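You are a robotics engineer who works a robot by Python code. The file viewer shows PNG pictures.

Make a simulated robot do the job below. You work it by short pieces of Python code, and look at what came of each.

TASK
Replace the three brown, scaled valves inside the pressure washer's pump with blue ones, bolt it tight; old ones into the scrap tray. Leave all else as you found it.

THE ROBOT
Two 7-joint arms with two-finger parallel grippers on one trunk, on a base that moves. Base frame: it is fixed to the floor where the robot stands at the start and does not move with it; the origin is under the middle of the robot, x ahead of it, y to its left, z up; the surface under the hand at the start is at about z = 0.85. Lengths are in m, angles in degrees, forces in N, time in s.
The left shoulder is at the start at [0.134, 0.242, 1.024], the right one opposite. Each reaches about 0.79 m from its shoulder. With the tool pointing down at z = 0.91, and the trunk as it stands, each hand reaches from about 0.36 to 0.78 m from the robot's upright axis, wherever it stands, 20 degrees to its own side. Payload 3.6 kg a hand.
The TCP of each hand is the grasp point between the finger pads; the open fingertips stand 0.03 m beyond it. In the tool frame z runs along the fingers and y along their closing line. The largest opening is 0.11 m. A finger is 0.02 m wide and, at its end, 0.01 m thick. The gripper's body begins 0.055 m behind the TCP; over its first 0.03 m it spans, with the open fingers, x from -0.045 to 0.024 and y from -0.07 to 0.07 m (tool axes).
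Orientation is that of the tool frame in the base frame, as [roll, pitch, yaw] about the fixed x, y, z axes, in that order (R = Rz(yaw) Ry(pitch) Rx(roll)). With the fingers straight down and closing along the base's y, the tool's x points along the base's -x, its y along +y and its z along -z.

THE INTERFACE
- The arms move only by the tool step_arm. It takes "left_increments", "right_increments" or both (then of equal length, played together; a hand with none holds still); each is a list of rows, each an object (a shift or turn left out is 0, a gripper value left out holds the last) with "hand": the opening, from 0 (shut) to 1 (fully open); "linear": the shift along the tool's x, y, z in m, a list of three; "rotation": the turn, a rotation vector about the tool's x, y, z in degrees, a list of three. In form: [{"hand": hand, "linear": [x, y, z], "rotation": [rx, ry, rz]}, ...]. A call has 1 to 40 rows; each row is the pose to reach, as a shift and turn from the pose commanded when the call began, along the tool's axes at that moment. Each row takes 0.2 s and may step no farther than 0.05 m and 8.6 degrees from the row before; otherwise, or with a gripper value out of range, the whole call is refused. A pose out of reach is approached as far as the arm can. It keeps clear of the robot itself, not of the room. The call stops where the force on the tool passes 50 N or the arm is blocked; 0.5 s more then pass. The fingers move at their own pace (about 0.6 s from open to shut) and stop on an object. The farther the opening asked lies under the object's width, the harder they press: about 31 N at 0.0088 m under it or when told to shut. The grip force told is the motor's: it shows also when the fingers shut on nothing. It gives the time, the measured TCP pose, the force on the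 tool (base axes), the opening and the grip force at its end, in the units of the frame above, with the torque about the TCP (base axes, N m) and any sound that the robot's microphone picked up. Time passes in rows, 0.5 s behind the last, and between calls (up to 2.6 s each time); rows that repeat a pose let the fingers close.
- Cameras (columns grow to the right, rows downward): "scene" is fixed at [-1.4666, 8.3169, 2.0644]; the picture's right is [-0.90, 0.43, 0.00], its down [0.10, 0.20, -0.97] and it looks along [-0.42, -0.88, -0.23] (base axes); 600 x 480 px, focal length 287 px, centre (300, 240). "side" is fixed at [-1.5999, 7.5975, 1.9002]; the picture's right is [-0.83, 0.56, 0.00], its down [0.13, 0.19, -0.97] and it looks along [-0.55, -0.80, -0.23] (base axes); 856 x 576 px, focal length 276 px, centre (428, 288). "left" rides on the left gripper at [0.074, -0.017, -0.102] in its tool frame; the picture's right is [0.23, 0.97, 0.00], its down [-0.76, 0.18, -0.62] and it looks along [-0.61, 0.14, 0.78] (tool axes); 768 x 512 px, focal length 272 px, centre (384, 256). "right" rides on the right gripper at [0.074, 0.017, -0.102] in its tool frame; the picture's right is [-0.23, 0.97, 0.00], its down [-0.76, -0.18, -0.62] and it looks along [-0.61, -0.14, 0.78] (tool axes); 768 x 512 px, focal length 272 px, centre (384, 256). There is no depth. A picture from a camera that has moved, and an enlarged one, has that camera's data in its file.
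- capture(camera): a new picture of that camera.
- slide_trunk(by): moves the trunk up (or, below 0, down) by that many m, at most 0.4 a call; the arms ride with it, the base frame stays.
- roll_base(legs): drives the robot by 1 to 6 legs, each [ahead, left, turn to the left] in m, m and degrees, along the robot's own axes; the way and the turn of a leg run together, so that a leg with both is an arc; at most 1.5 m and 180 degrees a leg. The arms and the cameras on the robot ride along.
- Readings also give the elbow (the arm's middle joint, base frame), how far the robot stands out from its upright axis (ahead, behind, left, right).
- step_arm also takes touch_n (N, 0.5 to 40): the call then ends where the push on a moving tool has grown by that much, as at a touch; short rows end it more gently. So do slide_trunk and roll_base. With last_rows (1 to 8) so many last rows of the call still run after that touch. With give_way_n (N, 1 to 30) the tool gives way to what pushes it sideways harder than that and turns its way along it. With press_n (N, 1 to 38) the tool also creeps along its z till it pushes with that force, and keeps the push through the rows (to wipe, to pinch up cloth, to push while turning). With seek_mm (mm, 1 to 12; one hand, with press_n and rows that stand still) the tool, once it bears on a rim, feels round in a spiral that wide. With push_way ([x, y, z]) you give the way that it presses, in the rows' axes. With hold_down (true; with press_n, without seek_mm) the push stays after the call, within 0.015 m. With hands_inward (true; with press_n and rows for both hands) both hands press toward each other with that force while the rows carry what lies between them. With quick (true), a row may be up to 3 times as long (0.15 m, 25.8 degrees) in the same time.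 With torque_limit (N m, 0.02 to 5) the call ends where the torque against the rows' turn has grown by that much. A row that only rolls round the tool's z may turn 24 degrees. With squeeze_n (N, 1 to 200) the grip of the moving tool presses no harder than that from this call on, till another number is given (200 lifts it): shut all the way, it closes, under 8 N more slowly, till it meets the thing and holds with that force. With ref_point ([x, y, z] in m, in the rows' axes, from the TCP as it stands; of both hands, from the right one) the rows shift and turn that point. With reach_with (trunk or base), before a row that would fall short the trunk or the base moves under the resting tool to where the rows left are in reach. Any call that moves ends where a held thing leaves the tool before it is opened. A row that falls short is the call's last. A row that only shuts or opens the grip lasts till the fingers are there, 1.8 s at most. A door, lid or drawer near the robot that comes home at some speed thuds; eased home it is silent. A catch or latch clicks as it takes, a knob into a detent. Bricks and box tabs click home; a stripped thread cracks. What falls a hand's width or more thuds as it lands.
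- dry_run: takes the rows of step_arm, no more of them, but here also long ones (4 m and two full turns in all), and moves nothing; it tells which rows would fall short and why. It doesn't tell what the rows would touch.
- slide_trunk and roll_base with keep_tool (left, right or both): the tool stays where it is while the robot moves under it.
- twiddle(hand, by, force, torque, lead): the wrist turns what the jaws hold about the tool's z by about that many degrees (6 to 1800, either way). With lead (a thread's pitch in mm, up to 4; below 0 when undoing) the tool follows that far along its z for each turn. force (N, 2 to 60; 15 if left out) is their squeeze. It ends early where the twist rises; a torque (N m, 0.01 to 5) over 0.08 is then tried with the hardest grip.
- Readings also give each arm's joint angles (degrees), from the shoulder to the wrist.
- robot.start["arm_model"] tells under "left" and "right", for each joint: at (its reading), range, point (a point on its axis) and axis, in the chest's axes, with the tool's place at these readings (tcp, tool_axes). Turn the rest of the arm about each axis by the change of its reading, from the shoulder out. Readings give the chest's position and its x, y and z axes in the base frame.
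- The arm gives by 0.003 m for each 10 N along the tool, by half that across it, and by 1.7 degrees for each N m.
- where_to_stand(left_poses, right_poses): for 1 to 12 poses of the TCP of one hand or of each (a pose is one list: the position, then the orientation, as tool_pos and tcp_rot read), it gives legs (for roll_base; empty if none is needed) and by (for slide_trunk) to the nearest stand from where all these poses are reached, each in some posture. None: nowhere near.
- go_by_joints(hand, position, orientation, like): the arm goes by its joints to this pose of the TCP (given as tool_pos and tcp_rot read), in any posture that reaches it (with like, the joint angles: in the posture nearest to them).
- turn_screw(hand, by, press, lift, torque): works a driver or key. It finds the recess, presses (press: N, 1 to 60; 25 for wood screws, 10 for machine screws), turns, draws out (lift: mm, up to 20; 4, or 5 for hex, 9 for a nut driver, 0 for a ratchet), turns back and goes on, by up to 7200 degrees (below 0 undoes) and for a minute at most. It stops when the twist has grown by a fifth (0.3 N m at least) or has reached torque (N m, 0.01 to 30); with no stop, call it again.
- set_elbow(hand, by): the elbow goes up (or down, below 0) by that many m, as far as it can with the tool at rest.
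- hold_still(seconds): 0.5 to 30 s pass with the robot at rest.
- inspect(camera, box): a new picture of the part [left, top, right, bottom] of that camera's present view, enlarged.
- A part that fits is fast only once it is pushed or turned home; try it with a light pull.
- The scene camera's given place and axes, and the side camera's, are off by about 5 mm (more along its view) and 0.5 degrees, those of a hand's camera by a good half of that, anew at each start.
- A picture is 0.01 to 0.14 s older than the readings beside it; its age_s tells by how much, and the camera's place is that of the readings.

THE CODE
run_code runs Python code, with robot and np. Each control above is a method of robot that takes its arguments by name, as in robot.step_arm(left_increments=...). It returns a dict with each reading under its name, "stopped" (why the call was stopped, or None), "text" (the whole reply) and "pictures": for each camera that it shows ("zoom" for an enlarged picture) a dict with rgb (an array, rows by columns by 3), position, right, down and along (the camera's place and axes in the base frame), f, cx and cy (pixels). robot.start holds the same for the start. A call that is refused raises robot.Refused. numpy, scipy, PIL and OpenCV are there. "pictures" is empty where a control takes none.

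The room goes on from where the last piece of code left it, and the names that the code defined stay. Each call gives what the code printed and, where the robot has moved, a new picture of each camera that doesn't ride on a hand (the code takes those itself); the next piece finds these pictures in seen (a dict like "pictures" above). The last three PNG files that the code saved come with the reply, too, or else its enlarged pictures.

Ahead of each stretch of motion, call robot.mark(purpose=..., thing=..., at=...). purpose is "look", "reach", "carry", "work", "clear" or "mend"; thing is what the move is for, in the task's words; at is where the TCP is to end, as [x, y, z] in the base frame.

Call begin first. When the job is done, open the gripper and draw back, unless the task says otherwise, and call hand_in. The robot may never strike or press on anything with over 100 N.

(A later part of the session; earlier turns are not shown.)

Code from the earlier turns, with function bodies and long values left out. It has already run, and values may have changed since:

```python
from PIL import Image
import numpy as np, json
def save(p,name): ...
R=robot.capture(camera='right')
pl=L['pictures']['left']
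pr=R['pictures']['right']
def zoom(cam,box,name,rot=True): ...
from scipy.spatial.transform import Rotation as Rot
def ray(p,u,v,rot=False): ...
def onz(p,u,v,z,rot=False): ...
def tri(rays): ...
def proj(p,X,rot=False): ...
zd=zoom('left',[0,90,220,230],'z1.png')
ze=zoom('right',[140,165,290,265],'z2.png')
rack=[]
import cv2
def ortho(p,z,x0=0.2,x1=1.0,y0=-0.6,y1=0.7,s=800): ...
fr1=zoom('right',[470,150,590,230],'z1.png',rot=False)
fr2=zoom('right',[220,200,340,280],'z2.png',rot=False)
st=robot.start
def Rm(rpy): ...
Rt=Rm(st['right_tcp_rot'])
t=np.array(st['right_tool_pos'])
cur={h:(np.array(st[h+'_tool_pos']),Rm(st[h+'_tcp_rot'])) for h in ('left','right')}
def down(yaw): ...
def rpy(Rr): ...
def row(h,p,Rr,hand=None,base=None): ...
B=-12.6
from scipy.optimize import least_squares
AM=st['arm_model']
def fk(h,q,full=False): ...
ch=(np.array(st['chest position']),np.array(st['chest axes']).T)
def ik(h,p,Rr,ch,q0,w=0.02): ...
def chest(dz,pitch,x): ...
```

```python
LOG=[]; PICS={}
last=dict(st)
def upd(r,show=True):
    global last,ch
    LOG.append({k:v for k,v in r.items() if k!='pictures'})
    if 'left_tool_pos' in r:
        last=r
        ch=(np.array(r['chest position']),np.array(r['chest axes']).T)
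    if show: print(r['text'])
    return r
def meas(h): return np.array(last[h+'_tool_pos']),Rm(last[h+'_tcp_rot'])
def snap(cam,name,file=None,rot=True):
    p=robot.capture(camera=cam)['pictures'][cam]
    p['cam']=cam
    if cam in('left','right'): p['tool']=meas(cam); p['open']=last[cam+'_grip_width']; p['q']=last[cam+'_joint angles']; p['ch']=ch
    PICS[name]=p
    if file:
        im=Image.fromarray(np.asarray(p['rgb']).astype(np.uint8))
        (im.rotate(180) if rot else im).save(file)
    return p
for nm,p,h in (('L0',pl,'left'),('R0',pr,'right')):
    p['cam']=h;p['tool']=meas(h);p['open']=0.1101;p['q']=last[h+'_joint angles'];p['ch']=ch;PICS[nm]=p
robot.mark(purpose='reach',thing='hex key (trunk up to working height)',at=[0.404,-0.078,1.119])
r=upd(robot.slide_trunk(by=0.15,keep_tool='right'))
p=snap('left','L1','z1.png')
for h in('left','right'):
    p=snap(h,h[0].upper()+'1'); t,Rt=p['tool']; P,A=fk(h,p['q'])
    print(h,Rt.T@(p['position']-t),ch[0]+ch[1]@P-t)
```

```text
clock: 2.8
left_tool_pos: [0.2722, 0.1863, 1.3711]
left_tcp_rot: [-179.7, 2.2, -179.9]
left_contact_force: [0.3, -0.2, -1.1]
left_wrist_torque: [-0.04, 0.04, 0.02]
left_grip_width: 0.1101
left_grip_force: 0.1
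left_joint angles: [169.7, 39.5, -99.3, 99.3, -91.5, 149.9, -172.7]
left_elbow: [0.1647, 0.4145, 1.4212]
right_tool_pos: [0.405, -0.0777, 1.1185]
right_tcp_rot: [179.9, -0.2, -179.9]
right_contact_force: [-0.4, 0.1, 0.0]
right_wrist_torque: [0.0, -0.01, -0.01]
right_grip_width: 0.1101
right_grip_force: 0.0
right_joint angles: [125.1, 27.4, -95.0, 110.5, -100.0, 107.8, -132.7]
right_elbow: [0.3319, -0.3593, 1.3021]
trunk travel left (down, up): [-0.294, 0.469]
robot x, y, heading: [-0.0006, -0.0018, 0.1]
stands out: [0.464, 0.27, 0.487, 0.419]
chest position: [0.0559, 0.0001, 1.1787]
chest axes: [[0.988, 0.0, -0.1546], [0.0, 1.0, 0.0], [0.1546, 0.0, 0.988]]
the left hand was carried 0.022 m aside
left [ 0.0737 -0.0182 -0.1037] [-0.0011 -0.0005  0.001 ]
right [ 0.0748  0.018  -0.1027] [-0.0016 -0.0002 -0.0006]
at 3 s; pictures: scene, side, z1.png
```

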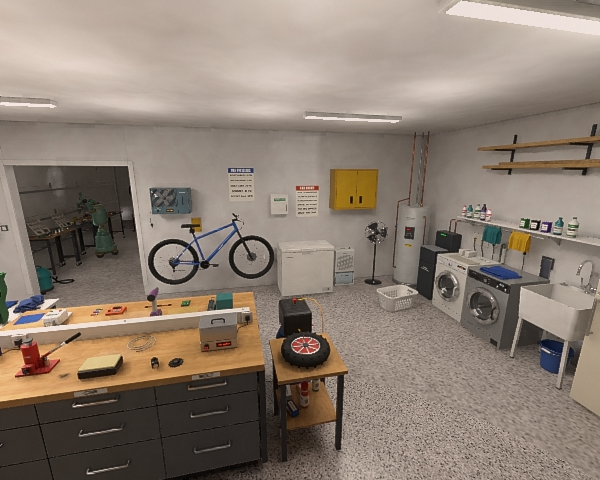

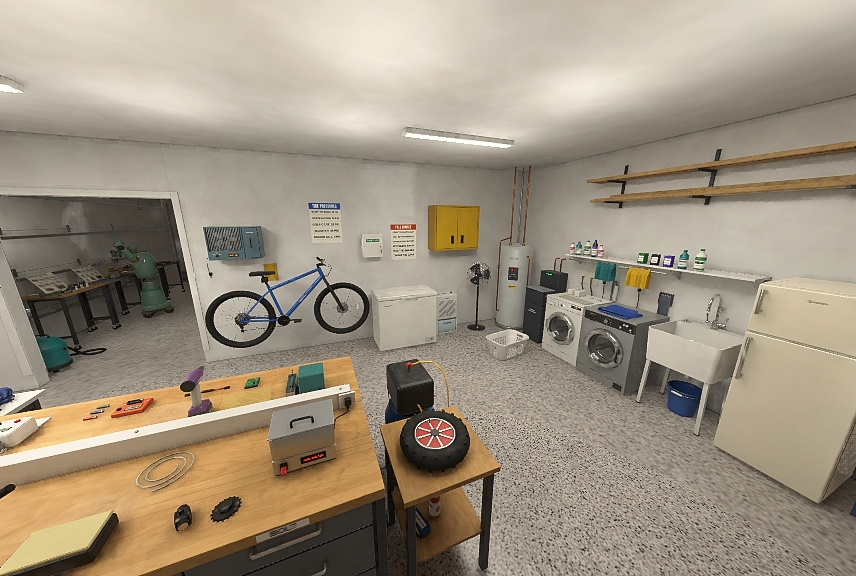

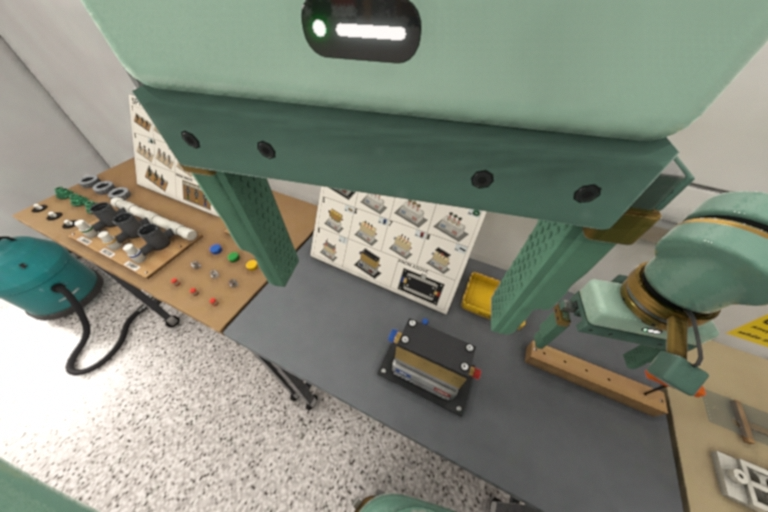

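```python
def zoomr(cam,box,name=None,key=None):
    # box given in the 180-degree-turned picture
    b=[768-box[2],512-box[3],768-box[0],512-box[1]]
    z=robot.inspect(camera=cam,box=b); p=z['pictures']['zoom']
    p['cam']=cam;p['tool']=meas(cam);p['q']=last[cam+'_joint angles'];p['ch']=ch;p['open']=last[cam+'_grip_width']
    if name: Image.fromarray(np.asarray(p['rgb']).astype(np.uint8)).rotate(180).save(name)
    if key: PICS[key]=p
    return p
zoomr('left',[305,180,405,280],'z1.png')
zoomr('left',[385,190,490,310],'z2.png')
zoomr('left',[360,295,540,415],'z3.png','L1pump');
```

```text
at 3 s; pictures: z1.png, z2.png, z3.png
```

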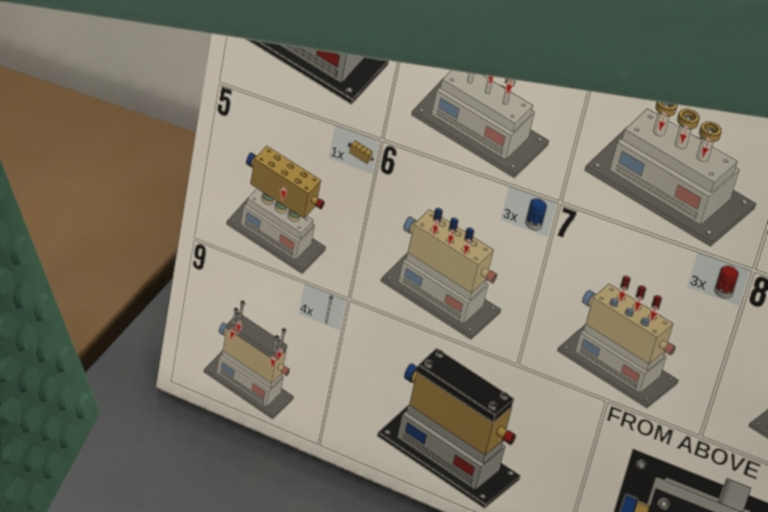

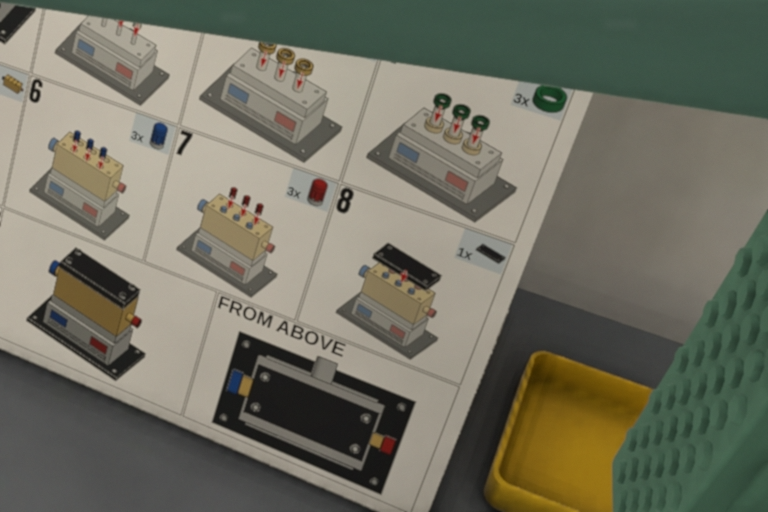

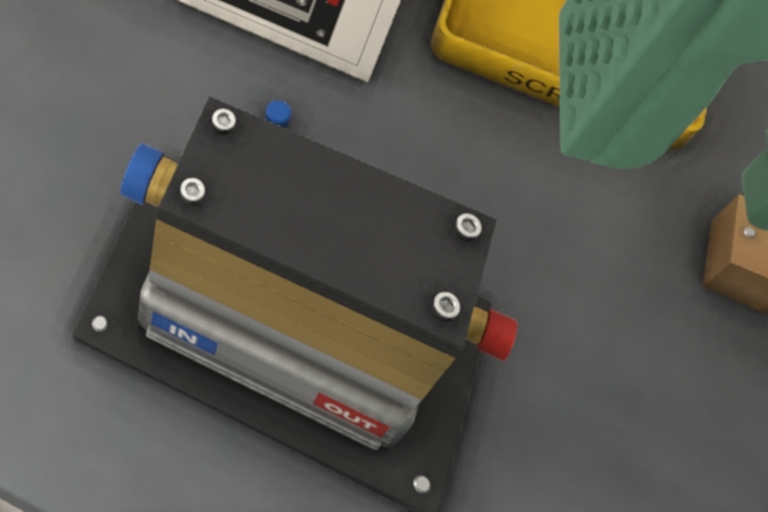

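```python
def chs(dx,dy,th):
    Rz=Rot.from_euler('z',th,degrees=True).as_matrix()
    return (Rz@ch[0]+np.array([dx,dy,0]),Rz@ch[1])
qr=last['right_joint angles']; ql=[110,40,-100,120,-118,100,-50]
for dx,dy,th in ((0,0,0),(0.02,0.10,0),(0.03,0.14,0),(0.03,0.14,-8)):
    c=chs(dx,dy,th); print('base',dx,dy,th)
    for h,p,y in (('right',(0.45,-0.305,0.97),B-90),('right',(0.436,0.165,1.12),B-90),('right',(0.436,0.165,1.03),B),('right',(0.663,-0.3,0.885),B-45),('right',(0.52,0.14,0.885),B-90),('right',(0.49,-0.125,1.05),B-90),('left',(0.406,0.115,1.02),B+90),('left',(0.42,0.38,1.1),B+90),('left',(0.52,0.14,0.885),B+90)):
        q,e=ik(h,p,down(y),c,qr if h=='right' else ql,w=0.1); print(h,p,round(y),np.round(q),round(e,2))
```

```text
base 0 0 0
right (0.45, -0.305, 0.97) -103 [ 103.   63.  -98.  113. -122.  103.  -59.] 0.0
right (0.436, 0.165, 1.12) -103 [ 122.  -21.  -95.   55. -101.  113.  -40.] 0.0
right (0.436, 0.165, 1.03) -13 [ 112.  -19.  -98.   62. -106.  103. -120.] 0.0
right (0.663, -0.3, 0.885) -58 [  91.   17. -101.   23. -108.   93. -144.] 0.0
right (0.52, 0.14, 0.885) -103 [  86.  -23.  -90.   35. -131.   99.  -49.] 0.38
right (0.49, -0.125, 1.05) -103 [ 116.   31. -101.   99. -108.  104.  -44.] 0.0
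left (0.406, 0.115, 1.02) 77 [ 114.   35. -100.  119. -111.  100.  -51.] 0.0
left (0.42, 0.38, 1.1) 77 [ 124.   73.  -98.  111. -123.  128. -110.] 0.0
left (0.52, 0.14, 0.885) 77 [  97.   29. -105.   89. -118.   88.  -67.] 0.0
base 0.02 0.1 0
right (0.45, -0.305, 0.97) -103 [  97.   77.  -90.  110. -125.  106.  -78.] 0.0
right (0.436, 0.165, 1.12) -103 [124.   1. -95.  86. -98. 107. -28.] 0.0
right (0.436, 0.165, 1.03) -13 [ 115.    1.  -99.   92. -103.   97. -109.] 0.0
right (0.663, -0.3, 0.885) -58 [  91.   27. -101.   25. -107.   93. -153.] 0.0
right (0.52, 0.14, 0.885) -103 [  95.    0. -105.   72. -115.   89.  -32.] 0.0
right (0.49, -0.125, 1.05) -103 [ 116.   48. -100.  108. -113.  108.  -54.] 0.0
left (0.406, 0.115, 1.02) 77 [ 115.   16. -100.  111. -107.   96.  -39.] 0.0
left (0.42, 0.38, 1.1) 77 [ 123.   63.  -96.  121. -114.  121.  -86.] 0.0
left (0.52, 0.14, 0.885) 77 [  97.   14. -106.   85. -116.   87.  -57.] 0.0
base 0.03 0.14 0
right (0.45, -0.305, 0.97) -103 [  92.   82.  -85.  108. -126.  107.  -85.] 0.0
right (0.436, 0.165, 1.12) -103 [125.   9. -94.  96. -98. 106. -25.] 0.0
right (0.436, 0.165, 1.03) -13 [ 116.    9. -100.  101. -104.   96. -107.] 0.0
right (0.663, -0.3, 0.885) -58 [  91.   29. -101.   21. -107.   93. -159.] 0.01
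right (0.52, 0.14, 0.885) -103 [  97.    8. -106.   82. -116.   88.  -29.] 0.0
right (0.49, -0.125, 1.05) -103 [ 116.   55. -100.  110. -115.  111.  -59.] 0.0
left (0.406, 0.115, 1.02) 77 [ 115.    9.  -99.  107. -105.   95.  -35.] 0.0
left (0.42, 0.38, 1.1) 77 [ 123.   58.  -95.  124. -110.  118.  -76.] 0.0
left (0.52, 0.14, 0.885) 77 [  97.    8. -106.   82. -116.   88.  -54.] 0.0
base 0.03 0.14 -8
right (0.45, -0.305, 0.97) -103 [ 102.   67.  -97.  101. -122.  104.  -84.] 0.0
right (0.436, 0.165, 1.12) -103 [125.  -1. -94.  87. -98. 106. -32.] 0.0
right (0.436, 0.165, 1.03) -13 [ 115.   -2.  -99.   92. -103.   97. -114.] 0.0
right (0.663, -0.3, 0.885) -58 [  90.   15.  -99.   11. -107.   90. -161.] 2.01
right (0.52, 0.14, 0.885) -103 [  95.   -4. -104.   70. -116.   90.  -37.] 0.0
right (0.49, -0.125, 1.05) -103 [ 116.   42. -101.  102. -111.  107.  -61.] 0.0
left (0.406, 0.115, 1.02) 77 [ 115.   19.  -99.  115. -107.   96.  -29.] 0.0
left (0.42, 0.38, 1.1) 77 [ 122.   71.  -91.  131. -114.  126.  -77.] 0.0
left (0.52, 0.14, 0.885) 77 [  97.   20. -107.   93. -118.   87.  -47.] 0.0
at 3 s; pictures: none, as the robot has not moved
```

```python
from scipy.spatial.transform import Slerp
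from scipy.interpolate import PchipInterpolator
def path(h,wps,n=None,vmax=0.04,wmax=7.5,hand=None,start=None,blend=0.03):
    """rows through waypoints [(pos,R),...]; corners rounded; eased ends"""
    p0,R0=start or meas(h)
    P=[np.array(p0)]+[np.array(w[0],float) for w in wps]
    Rs=[R0]+[w[1] for w in wps]
    # dense polyline
    seg=[]
    for i in range(len(P)-1):
        d=np.linalg.norm(P[i+1]-P[i]); a=np.degrees(Rot.from_matrix(Rs[i].T@Rs[i+1]).magnitude())
        seg.append(max(d/vmax,a/wmax,1e-3))
    T=np.r_[0,np.cumsum(seg)]
    sl=Slerp(T,Rot.from_matrix(np.array(Rs)))
    P=np.array(P)
    def pos(s):
        x=np.array([np.interp(s,T,P[:,k]) for k in range(3)])
        for i in range(1,len(P)-1):
            v0=(P[i]-P[i-1])/seg[i-1]; v1=(P[i+1]-P[i])/seg[i]
            w=min(blend/vmax,seg[i-1]/2,seg[i]/2)
            if w>1e-6 and abs(s-T[i])<w: x=x+(v1-v0)*(w-abs(s-T[i]))**2/(4*w)
        return x
    if n is None: n=int(np.ceil(T[-1]+1.5))
    ra=min(1.5/n,0.5)
    def ease(u):
        v=1/(1-ra)
        if u<ra: return v*u*u/(2*ra)
        if u>1-ra: return 1-v*(1-u)**2/(2*ra)
        return v*(u-ra/2)
    rows=[]
    for k in range(1,n+1):
        s=min(T[-1],T[-1]*ease(k/n))
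        rows.append(row(h,pos(s),sl(s).as_matrix(),base=(p0,R0)))
    if hand is not None:
        if np.isscalar(hand):
            for r_ in rows: r_['hand']=float(hand)
        else:
            for k,r_ in enumerate(rows):
                if (k+1)/n>=hand[1]: r_['hand']=float(hand[0])
    return rows
def both(lw,rw,lhand=None,rhand=None,**kw):
    n=max(len(path('left',lw,**kw)),len(path('right',rw,**kw)))
    return dict(left_increments=path('left',lw,n=n,hand=lhand,**kw),right_increments=path('right',rw,n=n,hand=rhand,**kw))
KEYS=['clock','stopped']
def brief(r,hs=('left','right')):
    skip=('trunk travel','robot x','stands out','chest','left_elbow','right_elbow')
    for ln in r['text'].split('\n'):
        if ln.startswith(skip): continue
        if ln.startswith('left_') and 'left' not in hs: continue
        if ln.startswith('right_') and 'right' not in hs: continue
        print(ln)
    if r.get('stopped'): print('STOPPED:',r['stopped'])
def do(r,hs=('left','right')):
    upd(r,False); brief(r,hs); return r
robot.mark(purpose='reach',thing='hex key (stand square to the pump)',at=[0.405,-0.078,1.119])
r=upd(robot.roll_base(legs=[[0.02,0.10,0]],keep_tool='right'))
for yl in (0,8,15):
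    kw=both([((0.37,0.37,1.14),down(yl))],[((0.4505,-0.305,1.07),down(B-90))])
    print(yl,len(kw['left_increments']),robot.dry_run(**kw)['text'])
snap('left','L2','z1.png');snap('right','R2');
```

```text
clock: 5.7
left_tool_pos: [0.2926, 0.2854, 1.3733]
left_tcp_rot: [-179.7, 2.2, -179.9]
left_contact_force: [0.5, 0.1, -0.2]
left_wrist_torque: [-0.03, 0.0, 0.01]
left_grip_width: 0.1101
left_grip_force: 0.1
left_joint angles: [169.8, 39.4, -99.4, 99.0, -91.6, 150.1, -172.9]
left_elbow: [0.1834, 0.5204, 1.4216]
right_tool_pos: [0.4034, -0.0776, 1.119]
right_tcp_rot: [179.9, -0.1, -179.9]
right_contact_force: [-1.0, -0.2, 0.7]
right_wrist_torque: [0.0, -0.02, 0.04]
right_grip_width: 0.1101
right_grip_force: 0.1
right_joint angles: [129.0, 46.5, -98.1, 122.2, -101.1, 111.0, -141.6]
right_elbow: [0.2995, -0.349, 1.2928]
trunk travel left (down, up): [-0.293, 0.47]
robot x, y, heading: [0.0209, 0.1016, -0.3]
stands out: [0.442, 0.294, 0.486, 0.514]
chest position: [0.0757, 0.0985, 1.1792]
chest axes: [[0.9881, -0.0001, -0.1541], [0.0001, 1.0, 0.0001], [0.1541, -0.0001, 0.9881]]
0 16 every row is in reach
8 16 every row is in reach
15 16 every row is in reach
at 6 s; pictures: scene, side, z1.png
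```

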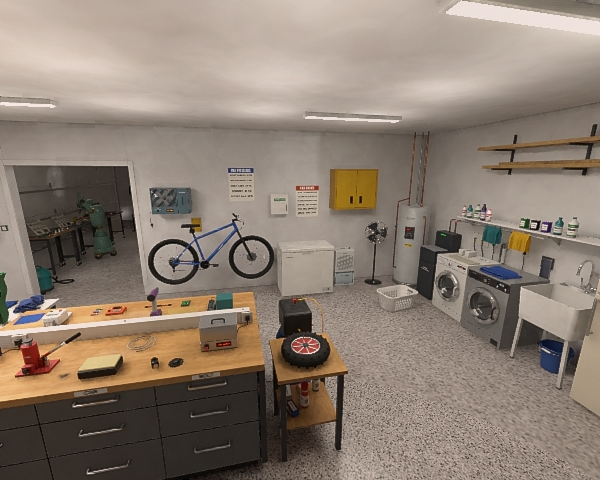

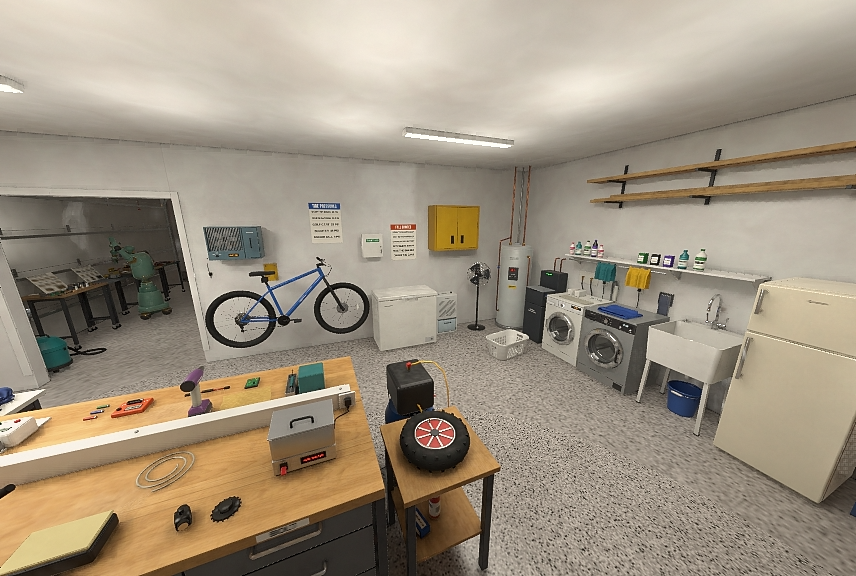

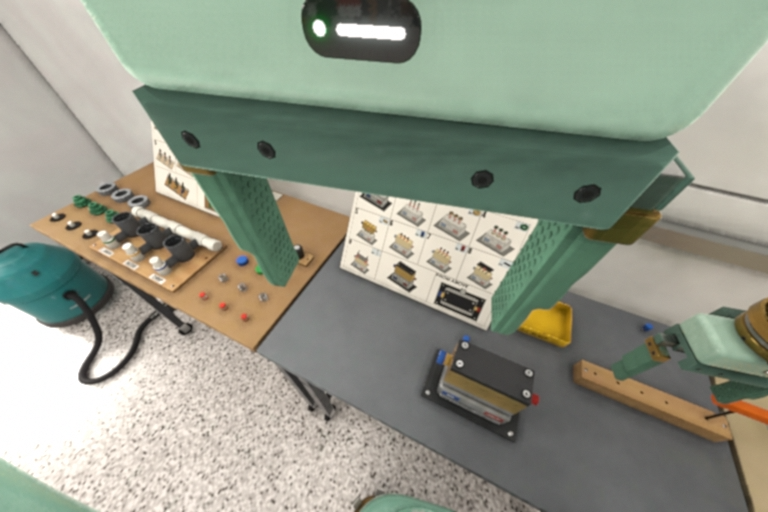

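```python
from scipy.ndimage import map_coordinates, gaussian_filter
# camera corrections (position in camera axes, rotation vector in camera axes), refined later
CAL={'left':np.zeros(6),'right':np.zeros(6)}
def corr(p,cal=None):
    c=CAL[p['cam']] if cal is None else cal
    M=np.array([p['right'],p['down'],p['along']]).T
    M=Rot.from_matrix(M).as_matrix()
    M2=M@Rot.from_rotvec(c[3:]).as_matrix()
    q=dict(p); q['position']=np.array(p['position'])+M@c[:3]; q['right'],q['down'],q['along']=M2.T
    return q
def camnow(cam):
    p=robot.capture(camera=cam)['pictures'][cam]; p['cam']=cam
    p['tool']=meas(cam);p['q']=last[cam+'_joint angles'];p['ch']=ch;p['open']=last[cam+'_grip_width']
    return p
def zoomat(cam,X,half=43,full=None):
    full=full or camnow(cam)
    u,v=proj(corr(full),X)
    if not(0<u<768 and 0<v<512): return None
    hw=half*1.5
    l=int(round(np.clip(u-hw,0,768-2*hw))); t=int(round(np.clip(v-half,0,512-2*half)))
    p=robot.inspect(camera=cam,box=[l,t,l+int(2*hw),t+int(2*half)])['pictures']['zoom']
    for k in('cam','tool','q','ch','open'): p[k]=full[k]
    return p
def sample(p,P,gray=True):
    D=P-np.array(p['position']); zz=D@p['along']
    u=p['cx']+p['f']*(D@p['right'])/zz-0.5; v=p['cy']+p['f']*(D@p['down'])/zz-0.5
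    img=np.asarray(p['rgb']).astype(np.float32)
    if gray is True: return map_coordinates(img.mean(2),[v,u],order=1,mode='nearest')
    if callable(gray): return map_coordinates(gray(img),[v,u],order=1,mode='nearest')
    return np.stack([map_coordinates(img[...,k],[v,u],order=1,mode='nearest') for k in range(3)],-1)
def rect(p,X,hw,N=256,gray=False):
    s=np.linspace(hw,-hw,N); A,Bq=np.meshgrid(s,s,indexing='ij')
    return sample(p,np.stack([X[0]+A,X[1]+Bq,np.full_like(A,X[2])],-1),gray)
def findcirc(p,X,r,sign,search=0.006,gray=True):
    """circle of radius ~r on plane z=X[2]; sign=+1 bright inside, -1 dark inside; p already corrected"""
    X=np.array(X,float); hw=search+r*1.6; N=240; px=2*hw/(N-1)
    g=gaussian_filter(rect(p,X,hw,N,gray),1.0)
    yy,xx=np.mgrid[-int(r*1.5/px):int(r*1.5/px)+1,-int(r*1.5/px):int(r*1.5/px)+1]; rr=np.hypot(xx,yy)*px
    k1=((rr<r)&(rr>0.68*r)).astype(np.float32); k2=((rr>r)&(rr<1.35*r)).astype(np.float32)
    K=sign*(k1/k1.sum()-k2/k2.sum())
    S=cv2.filter2D(g.astype(np.float32),-1,K,borderType=cv2.BORDER_REPLICATE)
    m=int(r*1.5/px); S[:m]=S[-m:]=-1e9; S[:,:m]=S[:,-m:]=-1e9
    i,j=np.unravel_index(S.argmax(),S.shape); c=X+np.array([hw-i*px,hw-j*px,0]); rr_=r
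    for it in range(2):
        th=np.linspace(0,2*np.pi,72,endpoint=False); rs=np.linspace(0.75*rr_,1.25*rr_,60)
        P=c+np.stack([np.cos(th)[:,None]*rs,np.sin(th)[:,None]*rs,0*th[:,None]*rs],-1)
        v=gaussian_filter(sample(p,P,gray),(0,2)); d=-sign*np.gradient(v,axis=1); k=d[:,2:-2].argmax(1)+2
        E=P[np.arange(72),k][:,:2]
        s=least_squares(lambda a:(np.linalg.norm(E-a[:2],axis=1)-a[2])*1e3,[c[0],c[1],rr_],loss='cauchy',f_scale=0.1,x_scale=1e-3)
        c=np.array([s.x[0],s.x[1],X[2]]); rr_=s.x[2]
    return c,rr_,float(np.median(np.abs(s.fun))),float(S.max())
FE={'b0':((0.4111,0.0588,1.003),0.005,1),'b1':((0.378,0.0665,1.003),0.005,1),'b2':((0.4018,0.1725,1.003),0.005,1),'b3':((0.4364,0.165,1.003),0.005,1)}
for i in range(4): FE['h%d'%i]=(tuple(rack[i+1][:2])+(0.892,),0.0031,-1)
FE={k:[np.array(v[0]),v[1],v[2]] for k,v in FE.items()}
OBS=[]
def observe(cam,names,tag,search=0.006,keep=True):
    full=camnow(cam); tiles=[]; out={}
    for n in names:
        X,r,sg=FE[n]; p=zoomat(cam,X,full=full)
        if p is None: continue
        pc=corr(p); c,rr_,res,sc=findcirc(pc,X,r,sg,search)
        uv=proj(pc,c); o=dict(tag=tag,name=n,cam=cam,uv=uv,r=rr_,p={k:v for k,v in p.items() if k!='rgb'},res=res)
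        if keep: OBS.append(o)
        out[n]=c
        print(tag,n,c,'d mm',np.round((c-X)[:2]*1e3,1),'r %.2f res %.2f sc %.0f'%(rr_*1e3,res,sc))
        im=np.ascontiguousarray(rect(pc,c,2.2*r,192).astype(np.uint8)); cv2.circle(im,(96,96),int(round(rr_/(4.4*r)*191)),(255,0,0),1)
        cv2.putText(im,tag+' '+n,(3,14),0,0.5,(0,255,255),1); tiles.append(im)
    return out,tiles
def sheet(tiles,name,w=4):
    if not tiles: return
    tiles=list(tiles)
    while len(tiles)%w: tiles.append(np.zeros_like(tiles[0]))
    Image.fromarray(np.vstack([np.hstack(tiles[i:i+w]) for i in range(0,len(tiles),w)])).save(name)
_,t1=observe('left',list(FE),'L2'); _,t2=observe('right',list(FE),'R2')
sheet(t1+t2,'z1.png')
zoomr('left',[500,270,740,430],'z2.png');
```

```text
L2 b0 [0.4172 0.0575 1.003 ] d mm [ 6.1 -1.3] r 4.95 res 0.03 sc 136
L2 b1 [0.3823 0.0651 1.003 ] d mm [ 4.3 -1.4] r 4.93 res 0.03 sc 124
L2 b2 [0.4055 0.1718 1.003 ] d mm [ 3.7 -0.7] r 4.96 res 0.03 sc 151
L2 b3 [0.4405 0.1642 1.003 ] d mm [ 4.1 -0.8] r 4.97 res 0.03 sc 150
L2 h0 [ 0.4955 -0.1267  0.892 ] d mm [ 4.1 -2.3] r 2.93 res 0.06 sc 54
L2 h1 [ 0.4867 -0.1673  0.892 ] d mm [ 4.4 -2.6] r 2.96 res 0.07 sc 57
L2 h2 [ 0.4778 -0.2079  0.892 ] d mm [ 3.8 -2.3] r 2.96 res 0.05 sc 56
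L2 h3 [ 0.4689 -0.2486  0.892 ] d mm [ 4.  -2.5] r 2.99 res 0.05 sc 58
R2 b0 [0.4123 0.0585 1.003 ] d mm [ 1.2 -0.3] r 4.79 res 0.02 sc 143
R2 b1 [0.3779 0.066  1.003 ] d mm [-0.1 -0.5] r 4.78 res 0.02 sc 110
R2 b2 [0.4008 0.1708 1.003 ] d mm [-1.  -1.7] r 4.78 res 0.02 sc 88
R2 b3 [0.4352 0.1633 1.003 ] d mm [-1.2 -1.7] r 4.79 res 0.02 sc 85
R2 h0 [ 0.4902 -0.1244  0.892 ] d mm [-1.3 -0. ] r 3.08 res 0.02 sc 64
R2 h1 [ 0.4814 -0.1648  0.892 ] d mm [-0.8 -0.1] r 3.10 res 0.02 sc 65
R2 h2 [ 0.4726 -0.2052  0.892 ] d mm [-1.4  0.4] r 3.10 res 0.04 sc 65
R2 h3 [ 0.4638 -0.2456  0.892 ] d mm [-1.1  0.5] r 3.10 res 0.04 sc 64
at 6 s; pictures: z1.png, z2.png
```

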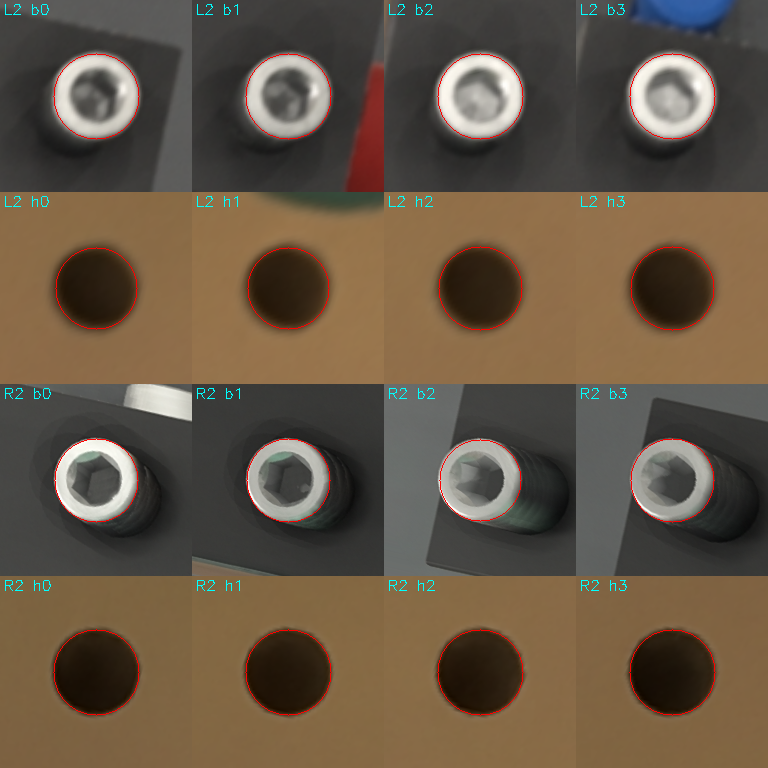

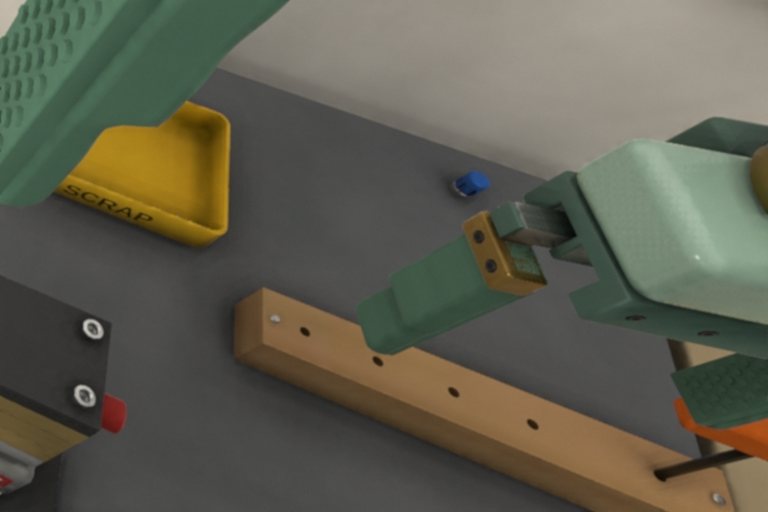

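```python
zk0=zoomat('right',(0.4505,-0.305,0.94),half=50); PICS['R2key']=zk0
robot.mark(purpose='reach',thing='hex key',at=[0.4505,-0.305,1.045])
kw=both([((0.37,0.37,1.14),down(3))],[((0.4505,-0.305,1.045),down(B-90))],rhand=0.5)
r=do(robot.step_arm(**kw))
snap('left','L3','z1.png');snap('right','R3','z2.png');
_,t1=observe('left',list(FE),'L3'); _,t2=observe('right',['h2','h3'],'R3')
sheet(t1+t2,'z3.png')
```

```text
clock: 9.8
left_tool_pos: [0.371, 0.3719, 1.1398]
left_tcp_rot: [-179.8, 0.1, -176.8]
left_contact_force: [-0.1, 0.2, 0.1]
left_wrist_torque: [-0.04, -0.02, -0.01]
left_grip_width: 0.1101
left_grip_force: 0.1
left_joint angles: [140.0, 65.0, -104.1, 128.3, -103.6, 121.0, -155.3]
right_tool_pos: [0.4507, -0.3069, 1.045]
right_tcp_rot: [-179.9, -0.1, 77.3]
right_contact_force: [-0.4, 0.5, -0.6]
right_wrist_torque: [-0.01, 0.03, 0.0]
right_grip_width: 0.0553
right_grip_force: 0.2
right_joint angles: [121.5, 75.8, -105.8, 109.0, -121.1, 115.5, -83.1]
left joints allow a turn about the tool's z of: [10.0, -350.0]
right joints allow a turn about the tool's z of: [260.0, -90.0]
L3 b2 [0.4043 0.1745 1.003 ] d mm [2.5 2. ] r 4.86 res 0.02 sc 126
L3 b3 [0.4389 0.1669 1.003 ] d mm [2.5 1.9] r 4.87 res 0.03 sc 126
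R3 h3 [ 0.4691 -0.2481  0.892 ] d mm [ 4.2 -1.9] r 3.08 res 0.01 sc 76
at 10 s; pictures: scene, side, z1.png, z2.png, z3.png
```

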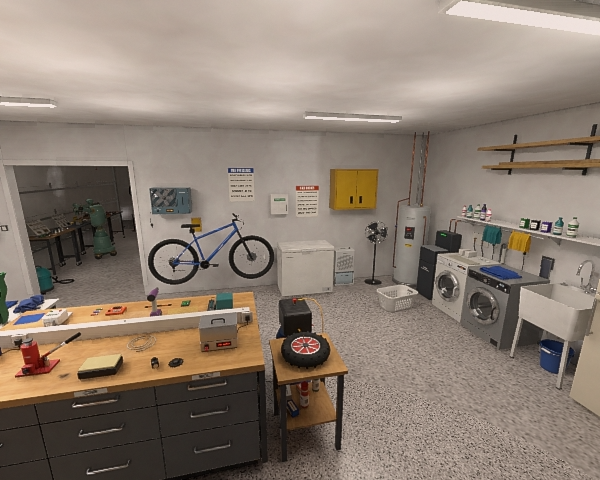

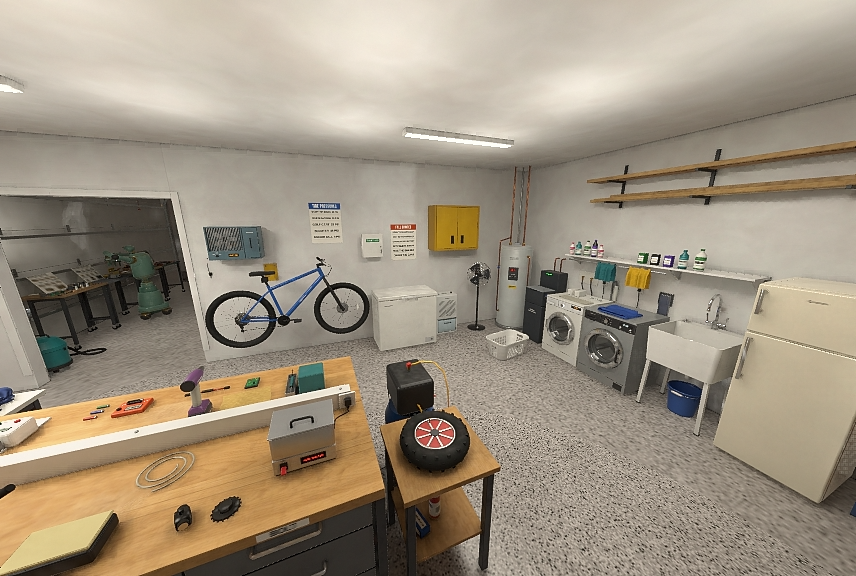

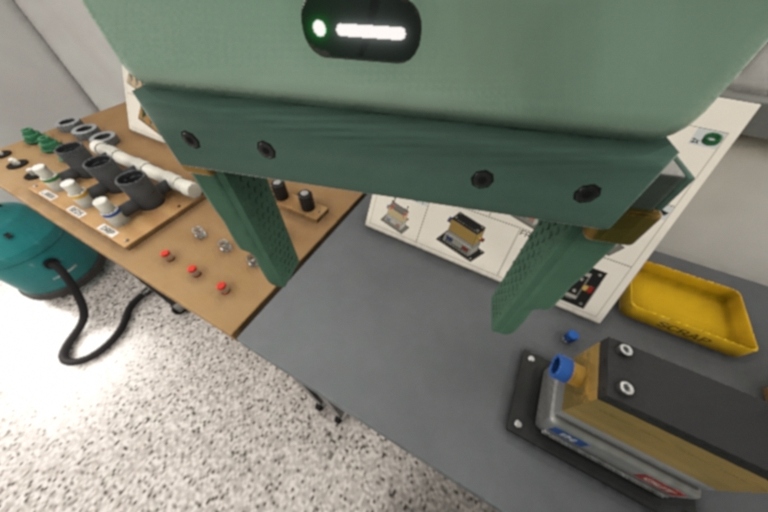

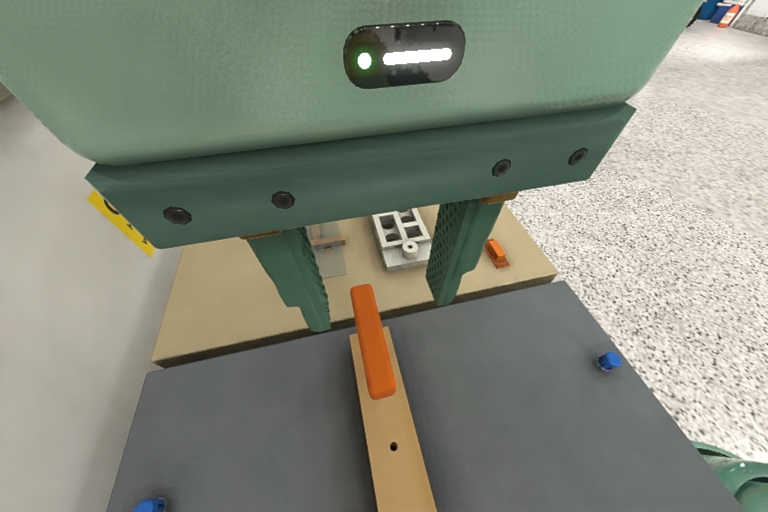

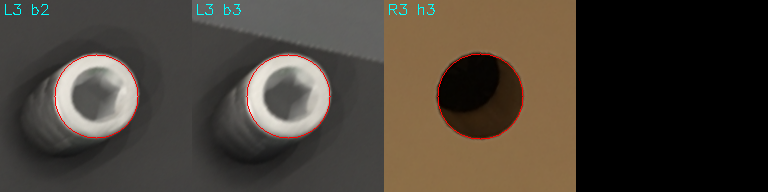

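```python
zoomr('right',[285,270,405,350],'z1.png','R3f1')
zoomr('right',[390,250,510,330],'z2.png','R3f2')
zoomr('right',[280,275,475,405],'z3.png','R3key')
p=PICS['R3']; print(onz(p,606,366,0.855,True), onz(p,157,505,0.858,True))
for k in ('L2','L3','R2','R3'):
    p=PICS[k]; h=p['cam']; t,Rt=p['tool']; P,A=fk(h,p['q']); c=p['ch']
    M=np.array([p['right'],p['down'],p['along']]).T
    print(k,Rt.T@(p['position']-t),Rt.T@(c[0]+c[1]@P-t), Rot.from_matrix(Rt.T@M).as_rotvec(degrees=True))
```

```text
[ 0.2369 -0.2151  0.855 ] [ 0.652  -0.2967  0.858 ]
L2 [ 0.0738 -0.0185 -0.102 ] [ 0.0016 -0.0013 -0.0007] [-32.5284 -25.9088  73.7077]
L3 [ 0.075  -0.0186 -0.1024] [ 0.0013 -0.0011 -0.0008] [-32.5692 -25.7996  73.9325]
R2 [ 0.0729  0.0176 -0.1027] [ 0.0004 -0.0021  0.0003] [-27.4841 -34.6321  98.8247]
R3 [ 0.075   0.016  -0.1022] [-0.      0.0001 -0.0012] [-27.4978 -34.4969  98.6516]
at 10 s; pictures: z1.png, z2.png, z3.png
```

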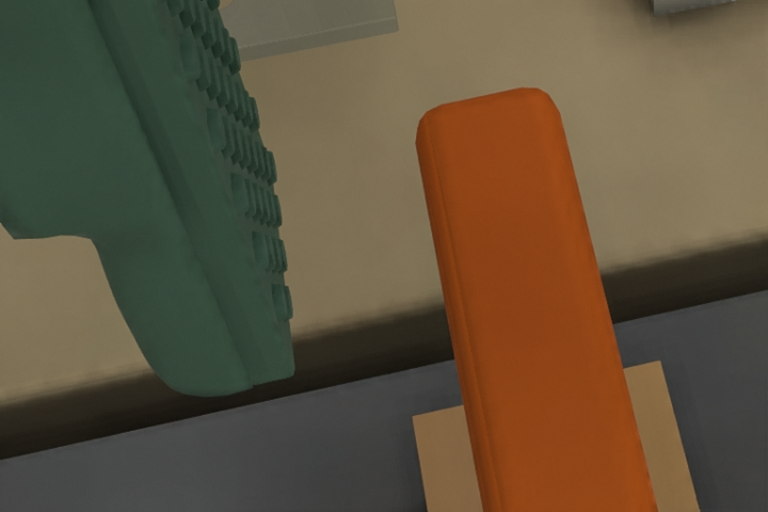

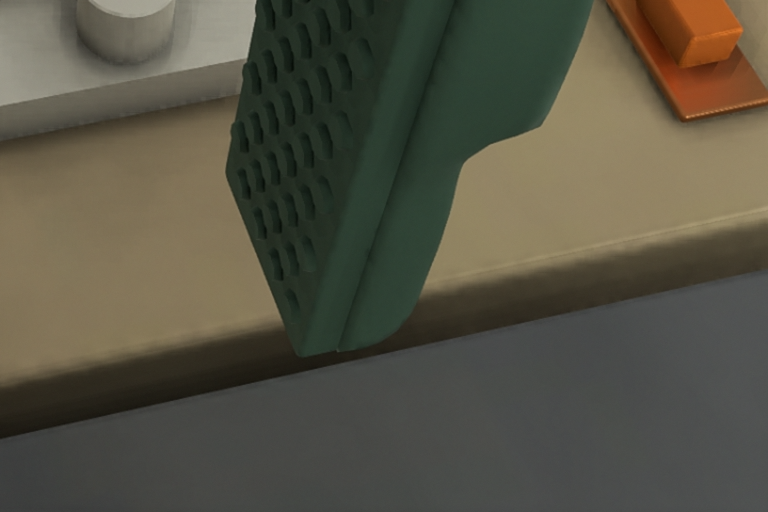

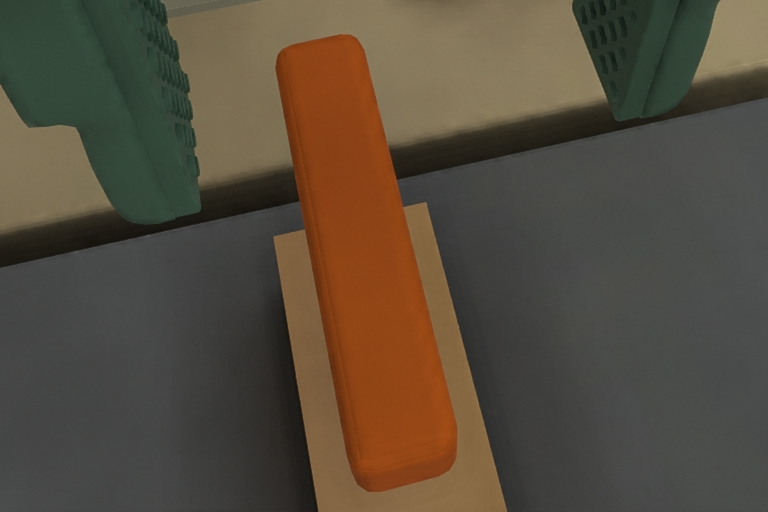

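```python
def nominal(cam):
    s=1 if cam=='right' else -1
    a=np.radians(13.2); t=np.radians(38.55)
    along=np.array([-np.sin(t)*np.cos(a),-s*np.sin(t)*np.sin(a),np.cos(t)]); right=np.array([-s*np.sin(a),np.cos(a),0]); dn=np.cross(along,right)
    return np.array([0.074,s*0.01736,-0.1024]),np.array([right,dn,along]).T
for cam in('left','right'): print(nominal(cam))
def toolpic(p,cal=None):
    """picture's camera placed in the tool frame"""
    c=CAL[p['cam']] if cal is None else cal
    pos,M=nominal(p['cam']); M2=M@Rot.from_rotvec(c[3:]).as_matrix()
    q=dict(p); q['position']=pos+M@c[:3]; q['right'],q['down'],q['along']=M2.T
    return q
def camtool(p):
    """tool pose implied by the camera's given place"""
    pos,M=nominal(p['cam']); Mw=Rot.from_matrix(np.array([p['right'],p['down'],p['along']]).T).as_matrix()
    Rt=Mw@M.T; return np.array(p['position'])-Rt@pos,Rt
zs1=zoomr('right',[150,170,310,250],'z1.png','R3s1'); zs2=zoomr('right',[470,95,650,195],'z2.png','R3s2')
zs3=zoomr('right',[570,335,650,390],'z3.png','R3v3')
```

```text
(array([ 0.074 , -0.0174, -0.1024]), array([[ 0.2284, -0.7614, -0.6067],
       [ 0.9736,  0.1786,  0.1423],
       [ 0.    , -0.6232,  0.7821]]))
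(array([ 0.074 ,  0.0174, -0.1024]), array([[-0.2284, -0.7614, -0.6067],
       [ 0.9736, -0.1786, -0.1423],
       [ 0.    , -0.6232,  0.7821]]))
at 10 s; pictures: z1.png, z2.png, z3.png
```

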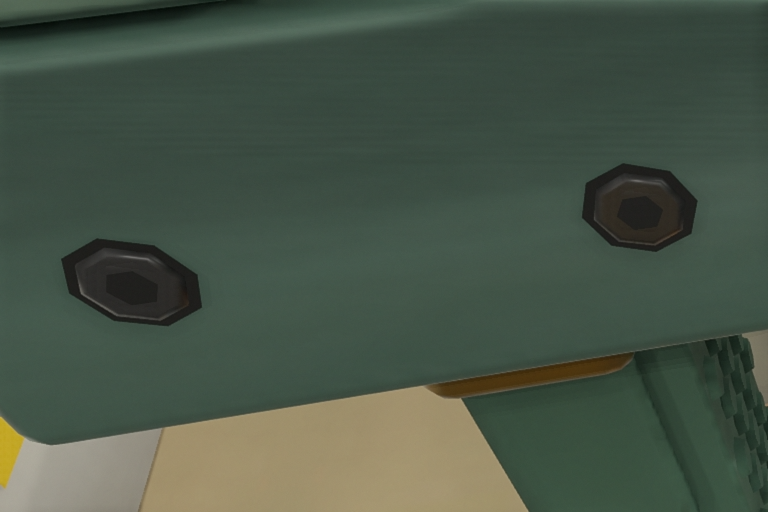

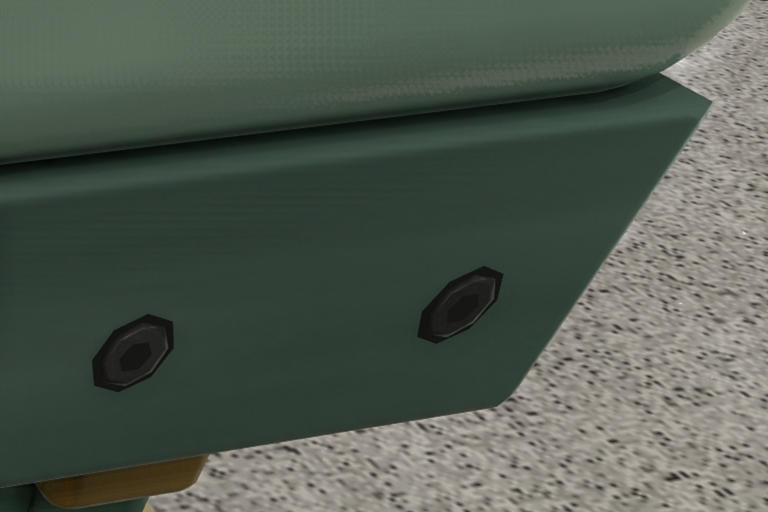

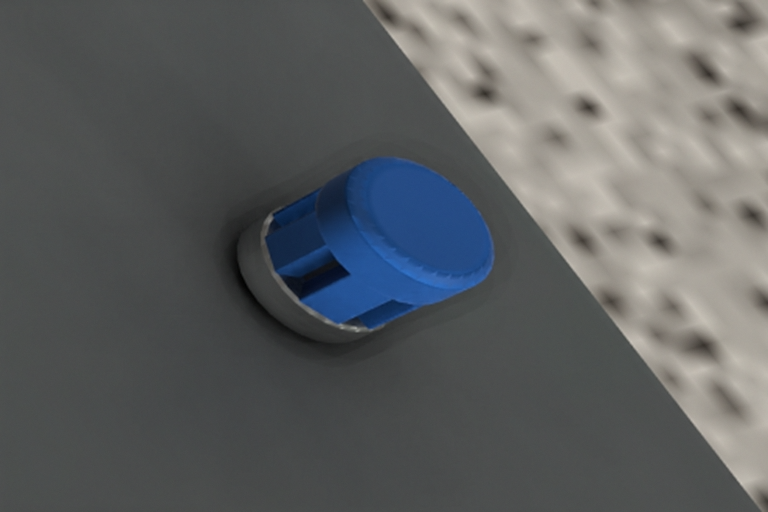

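```python
def nrm(p,u,v,rot=False):
    if rot: u,v=768-u,512-v
    return np.array([(u-p['cx'])/p['f'],(v-p['cy'])/p['f']])
HOBS=[] # (cam, kind, signs, opening, normalized, sigma)
for p,uv,sx,sy,op,rt in ((fr1,(141,137),1,1,.1101,0),(fr1,(138,357),-1,1,.1101,0),(fr2,(413,104),1,-1,.1101,0),(fr2,(506,281),-1,-1,.1101,0),
   (PICS['R3f1'],(294,377),1,1,.0553,1),(PICS['R3f2'],(300,356),1,-1,.0553,1),(PICS['R3f2'],(226,173),-1,-1,.0553,1)):
    HOBS.append(('right','tip',sx,sy,op,nrm(p,*uv,rt),0.0015))
for p,uv,k,sy in ((zs1,(132,282),'so',1),(zs1,(640,207.5),'si',1),(zs2,(133.5,353),'si',-1),(zs2,(461,304.5),'so',-1)):
    HOBS.append(('right',k,1,sy,0,nrm(p,*uv,True),0.0008))
WOBS=[] # (tag, name, normalized, sigma)
POSE={}
def addpose(tag,p):
    t1,R1=p['tool']; t2,R2_=camtool(p)
    POSE[tag]=(p['cam'],0.5*(t1+t2),Rot.from_matrix(np.array([R1,R2_])).mean().as_matrix())
def sync():
    global OBS
    for o in OBS:
        if o['tag'] not in POSE: addpose(o['tag'],o['p'])
        WOBS.append((o['tag'],o['name'],nrm(o['p'],*o['uv']),0.0004))
    OBS=[]
sync()
WP={k:v[0].copy() for k,v in FE.items()}
def manual(tag,name,p,u,v,rot=True,sig=0.001,z=None):
    if tag not in POSE: addpose(tag,p)
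    WOBS.append((tag,name,nrm(p,u,v,rot),sig))
    if name not in WP: WP[name]=onz(p,u,v,z,rot)
SAMEZ=[['b0','b1','b2','b3'],['h0','h1','h2','h3']]
HP=dict(w=0.0097,d=0.0005,zt=0.03,sx=0.024,sz=-0.063,si=0.02,so=0.04)
def BA(verbose=True):
    global WP,PCOR
    tags=list(POSE); names=sorted({w[1] for w in WOBS}); hk=list(HP)
    x0=np.r_[CAL['left'],CAL['right'],[HP[k] for k in hk],np.zeros(6*len(tags)),np.concatenate([WP[n] for n in names])]
    o1=12+len(hk); o2=o1+6*len(tags)
    ti=np.array([tags.index(w[0]) for w in WOBS]); ni=np.array([names.index(w[1]) for w in WOBS]); W=np.array([w[2] for w in WOBS]); S=np.array([w[3] for w in WOBS])
    T0=np.array([POSE[t][1] for t in tags]); R0=np.array([POSE[t][2] for t in tags]); isr=np.array([POSE[t][0]=='right' for t in tags]).astype(int)
    def f(x,parts=False):
        cams={}
        for cam,c in (('left',x[:6]),('right',x[6:12])):
            pos,M=nominal(cam); cams[cam]=(pos+M@c[:3],M@Rot.from_rotvec(c[3:]).as_matrix())
        hp=dict(zip(hk,x[12:o1])); pc=x[o1:o2].reshape(-1,6); X=x[o2:].reshape(-1,3)
        rh=[]
        for cam,k,sx,sy,op,n,s in HOBS:
            P=np.array([sx*hp['w'],sy*(op/2+hp['d']),hp['zt']]) if k=='tip' else np.array([hp['sx'],sy*hp[k],hp['sz']])
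            d=cams[cam][1].T@(P-cams[cam][0]); rh.append((d[:2]/d[2]-n)/s)
        Rt=Rot.from_rotvec(pc[:,3:]).as_matrix()@R0; Tt=T0+pc[:,:3]
        cp=np.array([cams['left'][0],cams['right'][0]])[isr]; cM=np.array([cams['left'][1],cams['right'][1]])[isr]
        C=Tt+np.einsum('tij,tj->ti',Rt,cp); Mw=Rt@cM
        d=np.einsum('oji,oj->oi',Mw[ti],X[ni]-C[ti]); rw=(d[:,:2]/d[:,2:]-W)/S[:,None]
        pri=np.r_[x[:3]/0.003,x[3:6]/0.005,x[6:9]/0.003,x[9:12]/0.005,(hp['w']-0.0097)/0.0006,(hp['d']-0.0005)/0.0006,(hp['zt']-0.03)/0.0007,(pc[:,:3]/0.0005).ravel(),(pc[:,3:]/0.0012).ravel()]
        ex=[]
        for g in SAMEZ:
            g=[names.index(n) for n in g if n in names]
            if len(g)>1: ex+=list((X[g,2]-X[g,2].mean())/0.0001)
        ex+=list((X-np.array([WP[n] for n in names])).ravel()/0.05)
        if parts: return np.array(rh),rw,pc
        return np.r_[np.ravel(rh),rw.ravel(),pri,ex]
    s=least_squares(f,x0,x_scale=1e-3,loss='soft_l1',f_scale=2.0)
    x=s.x; CAL['left']=x[:6]; CAL['right']=x[6:12]
    for k,v in zip(hk,x[12:o1]): HP[k]=v
    cov=np.linalg.pinv(s.jac.T@s.jac); sd=np.sqrt(np.diag(cov))
    for i,n in enumerate(names):
        WP[n]=x[o2+3*i:o2+3*i+3]
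        if n in FE: FE[n][0]=WP[n].copy()
    rh,rw,pc=f(x,True); PCOR={t:pc[i] for i,t in enumerate(tags)}
    if verbose:
        for cam,o in(('left',0),('right',6)):
            print(cam,'tool-frame shift mm',np.round(nominal(cam)[1]@CAL[cam][:3]*1e3,2),'+-',np.round(sd[o:o+3]*1e3,1),'rot deg',np.round(np.degrees(CAL[cam][3:]),2),'+-',np.round(np.degrees(sd[o+3:o+6]),2))
        print({k:round(v*1e3,2) for k,v in HP.items()}); print('hand res',np.round(np.abs(rh).max(),1),'world res rms',np.round(rw.std(),2),'max',np.round(np.abs(rw).max(),1),WOBS[np.abs(rw).max(1).argmax()][:2],'pose corr mm rms',np.round(pc[:,:3].std()*1e3,2))
        for i,n in enumerate(names): print(n,WP[n],np.round(sd[o2+3*i:o2+3*i+3]*1e3,1))
def best(p,tag):
    """picture with its camera placed by the fit"""
    cam,T,R0=POSE[tag]; pc=PCOR.get(tag,np.zeros(6)); Rt=Rot.from_rotvec(pc[3:]).as_matrix()@R0; T=T+pc[:3]
    q=dict(p); q['cam']=cam; q=toolpic(q)
    q['position']=T+Rt@q['position']
    for k in('right','down','along'): q[k]=Rt@q[k]
    return q
addpose('R0',pr)
# rack's far-end top corners, seen at the start and now
manual('R0','rc1',ze,436,248,z=0.892); manual('R0','rc2',ze,500,383,z=0.892)
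manual('R3','rc1',PICS['R3key'],273.5,237,z=0.892); manual('R3','rc2',PICS['R3key'],427,202.5,z=0.892)
manual('R0','h3',ze,96.5,318.5)
SAMEZ[1]+=['rc1','rc2']
BA()
```

```text
left tool-frame shift mm [3.16 1.91 0.67] +- [1.8 1.2 1.4] rot deg [0.04 0.01 0.02] +- [0.13 0.13 0.1 ]
right tool-frame shift mm [-1.83 -2.7   0.1 ] +- [0.2 0.5 0.9] rot deg [0.05 0.26 0.06] +- [0.14 0.08 0.05]
{'w': np.float64(9.75), 'd': np.float64(1.02), 'zt': np.float64(29.95), 'sx': np.float64(22.94), 'sz': np.float64(-64.43), 'si': np.float64(25.44), 'so': np.float64(46.39)}
hand res 0.7 world res rms 0.16 max 0.5 ('R0', 'rc1') pose corr mm rms 0.12
b0 [0.4149 0.0589 0.9985] [0.6 0.7 1.2]
b1 [0.3797 0.0666 0.9985] [0.5 0.7 1.2]
b2 [0.4031 0.1741 0.9985] [0.7 0.9 1.2]
b3 [0.4383 0.1664 0.9985] [0.7 0.9 1.2]
h0 [ 0.4941 -0.1271  0.8855] [0.5 0.4 1.4]
h1 [ 0.4852 -0.1681  0.8855] [0.5 0.5 1.4]
h2 [ 0.4763 -0.2091  0.8855] [0.5 0.5 1.4]
h3 [ 0.4674 -0.2502  0.8855] [0.5 0.5 1.4]
rc1 [ 0.4658 -0.3509  0.8855] [0.5 0.8 1.4]
rc2 [ 0.4267 -0.3423  0.8855] [0.5 0.8 1.4]
at 10 s; pictures: none, as the robot has not moved
```

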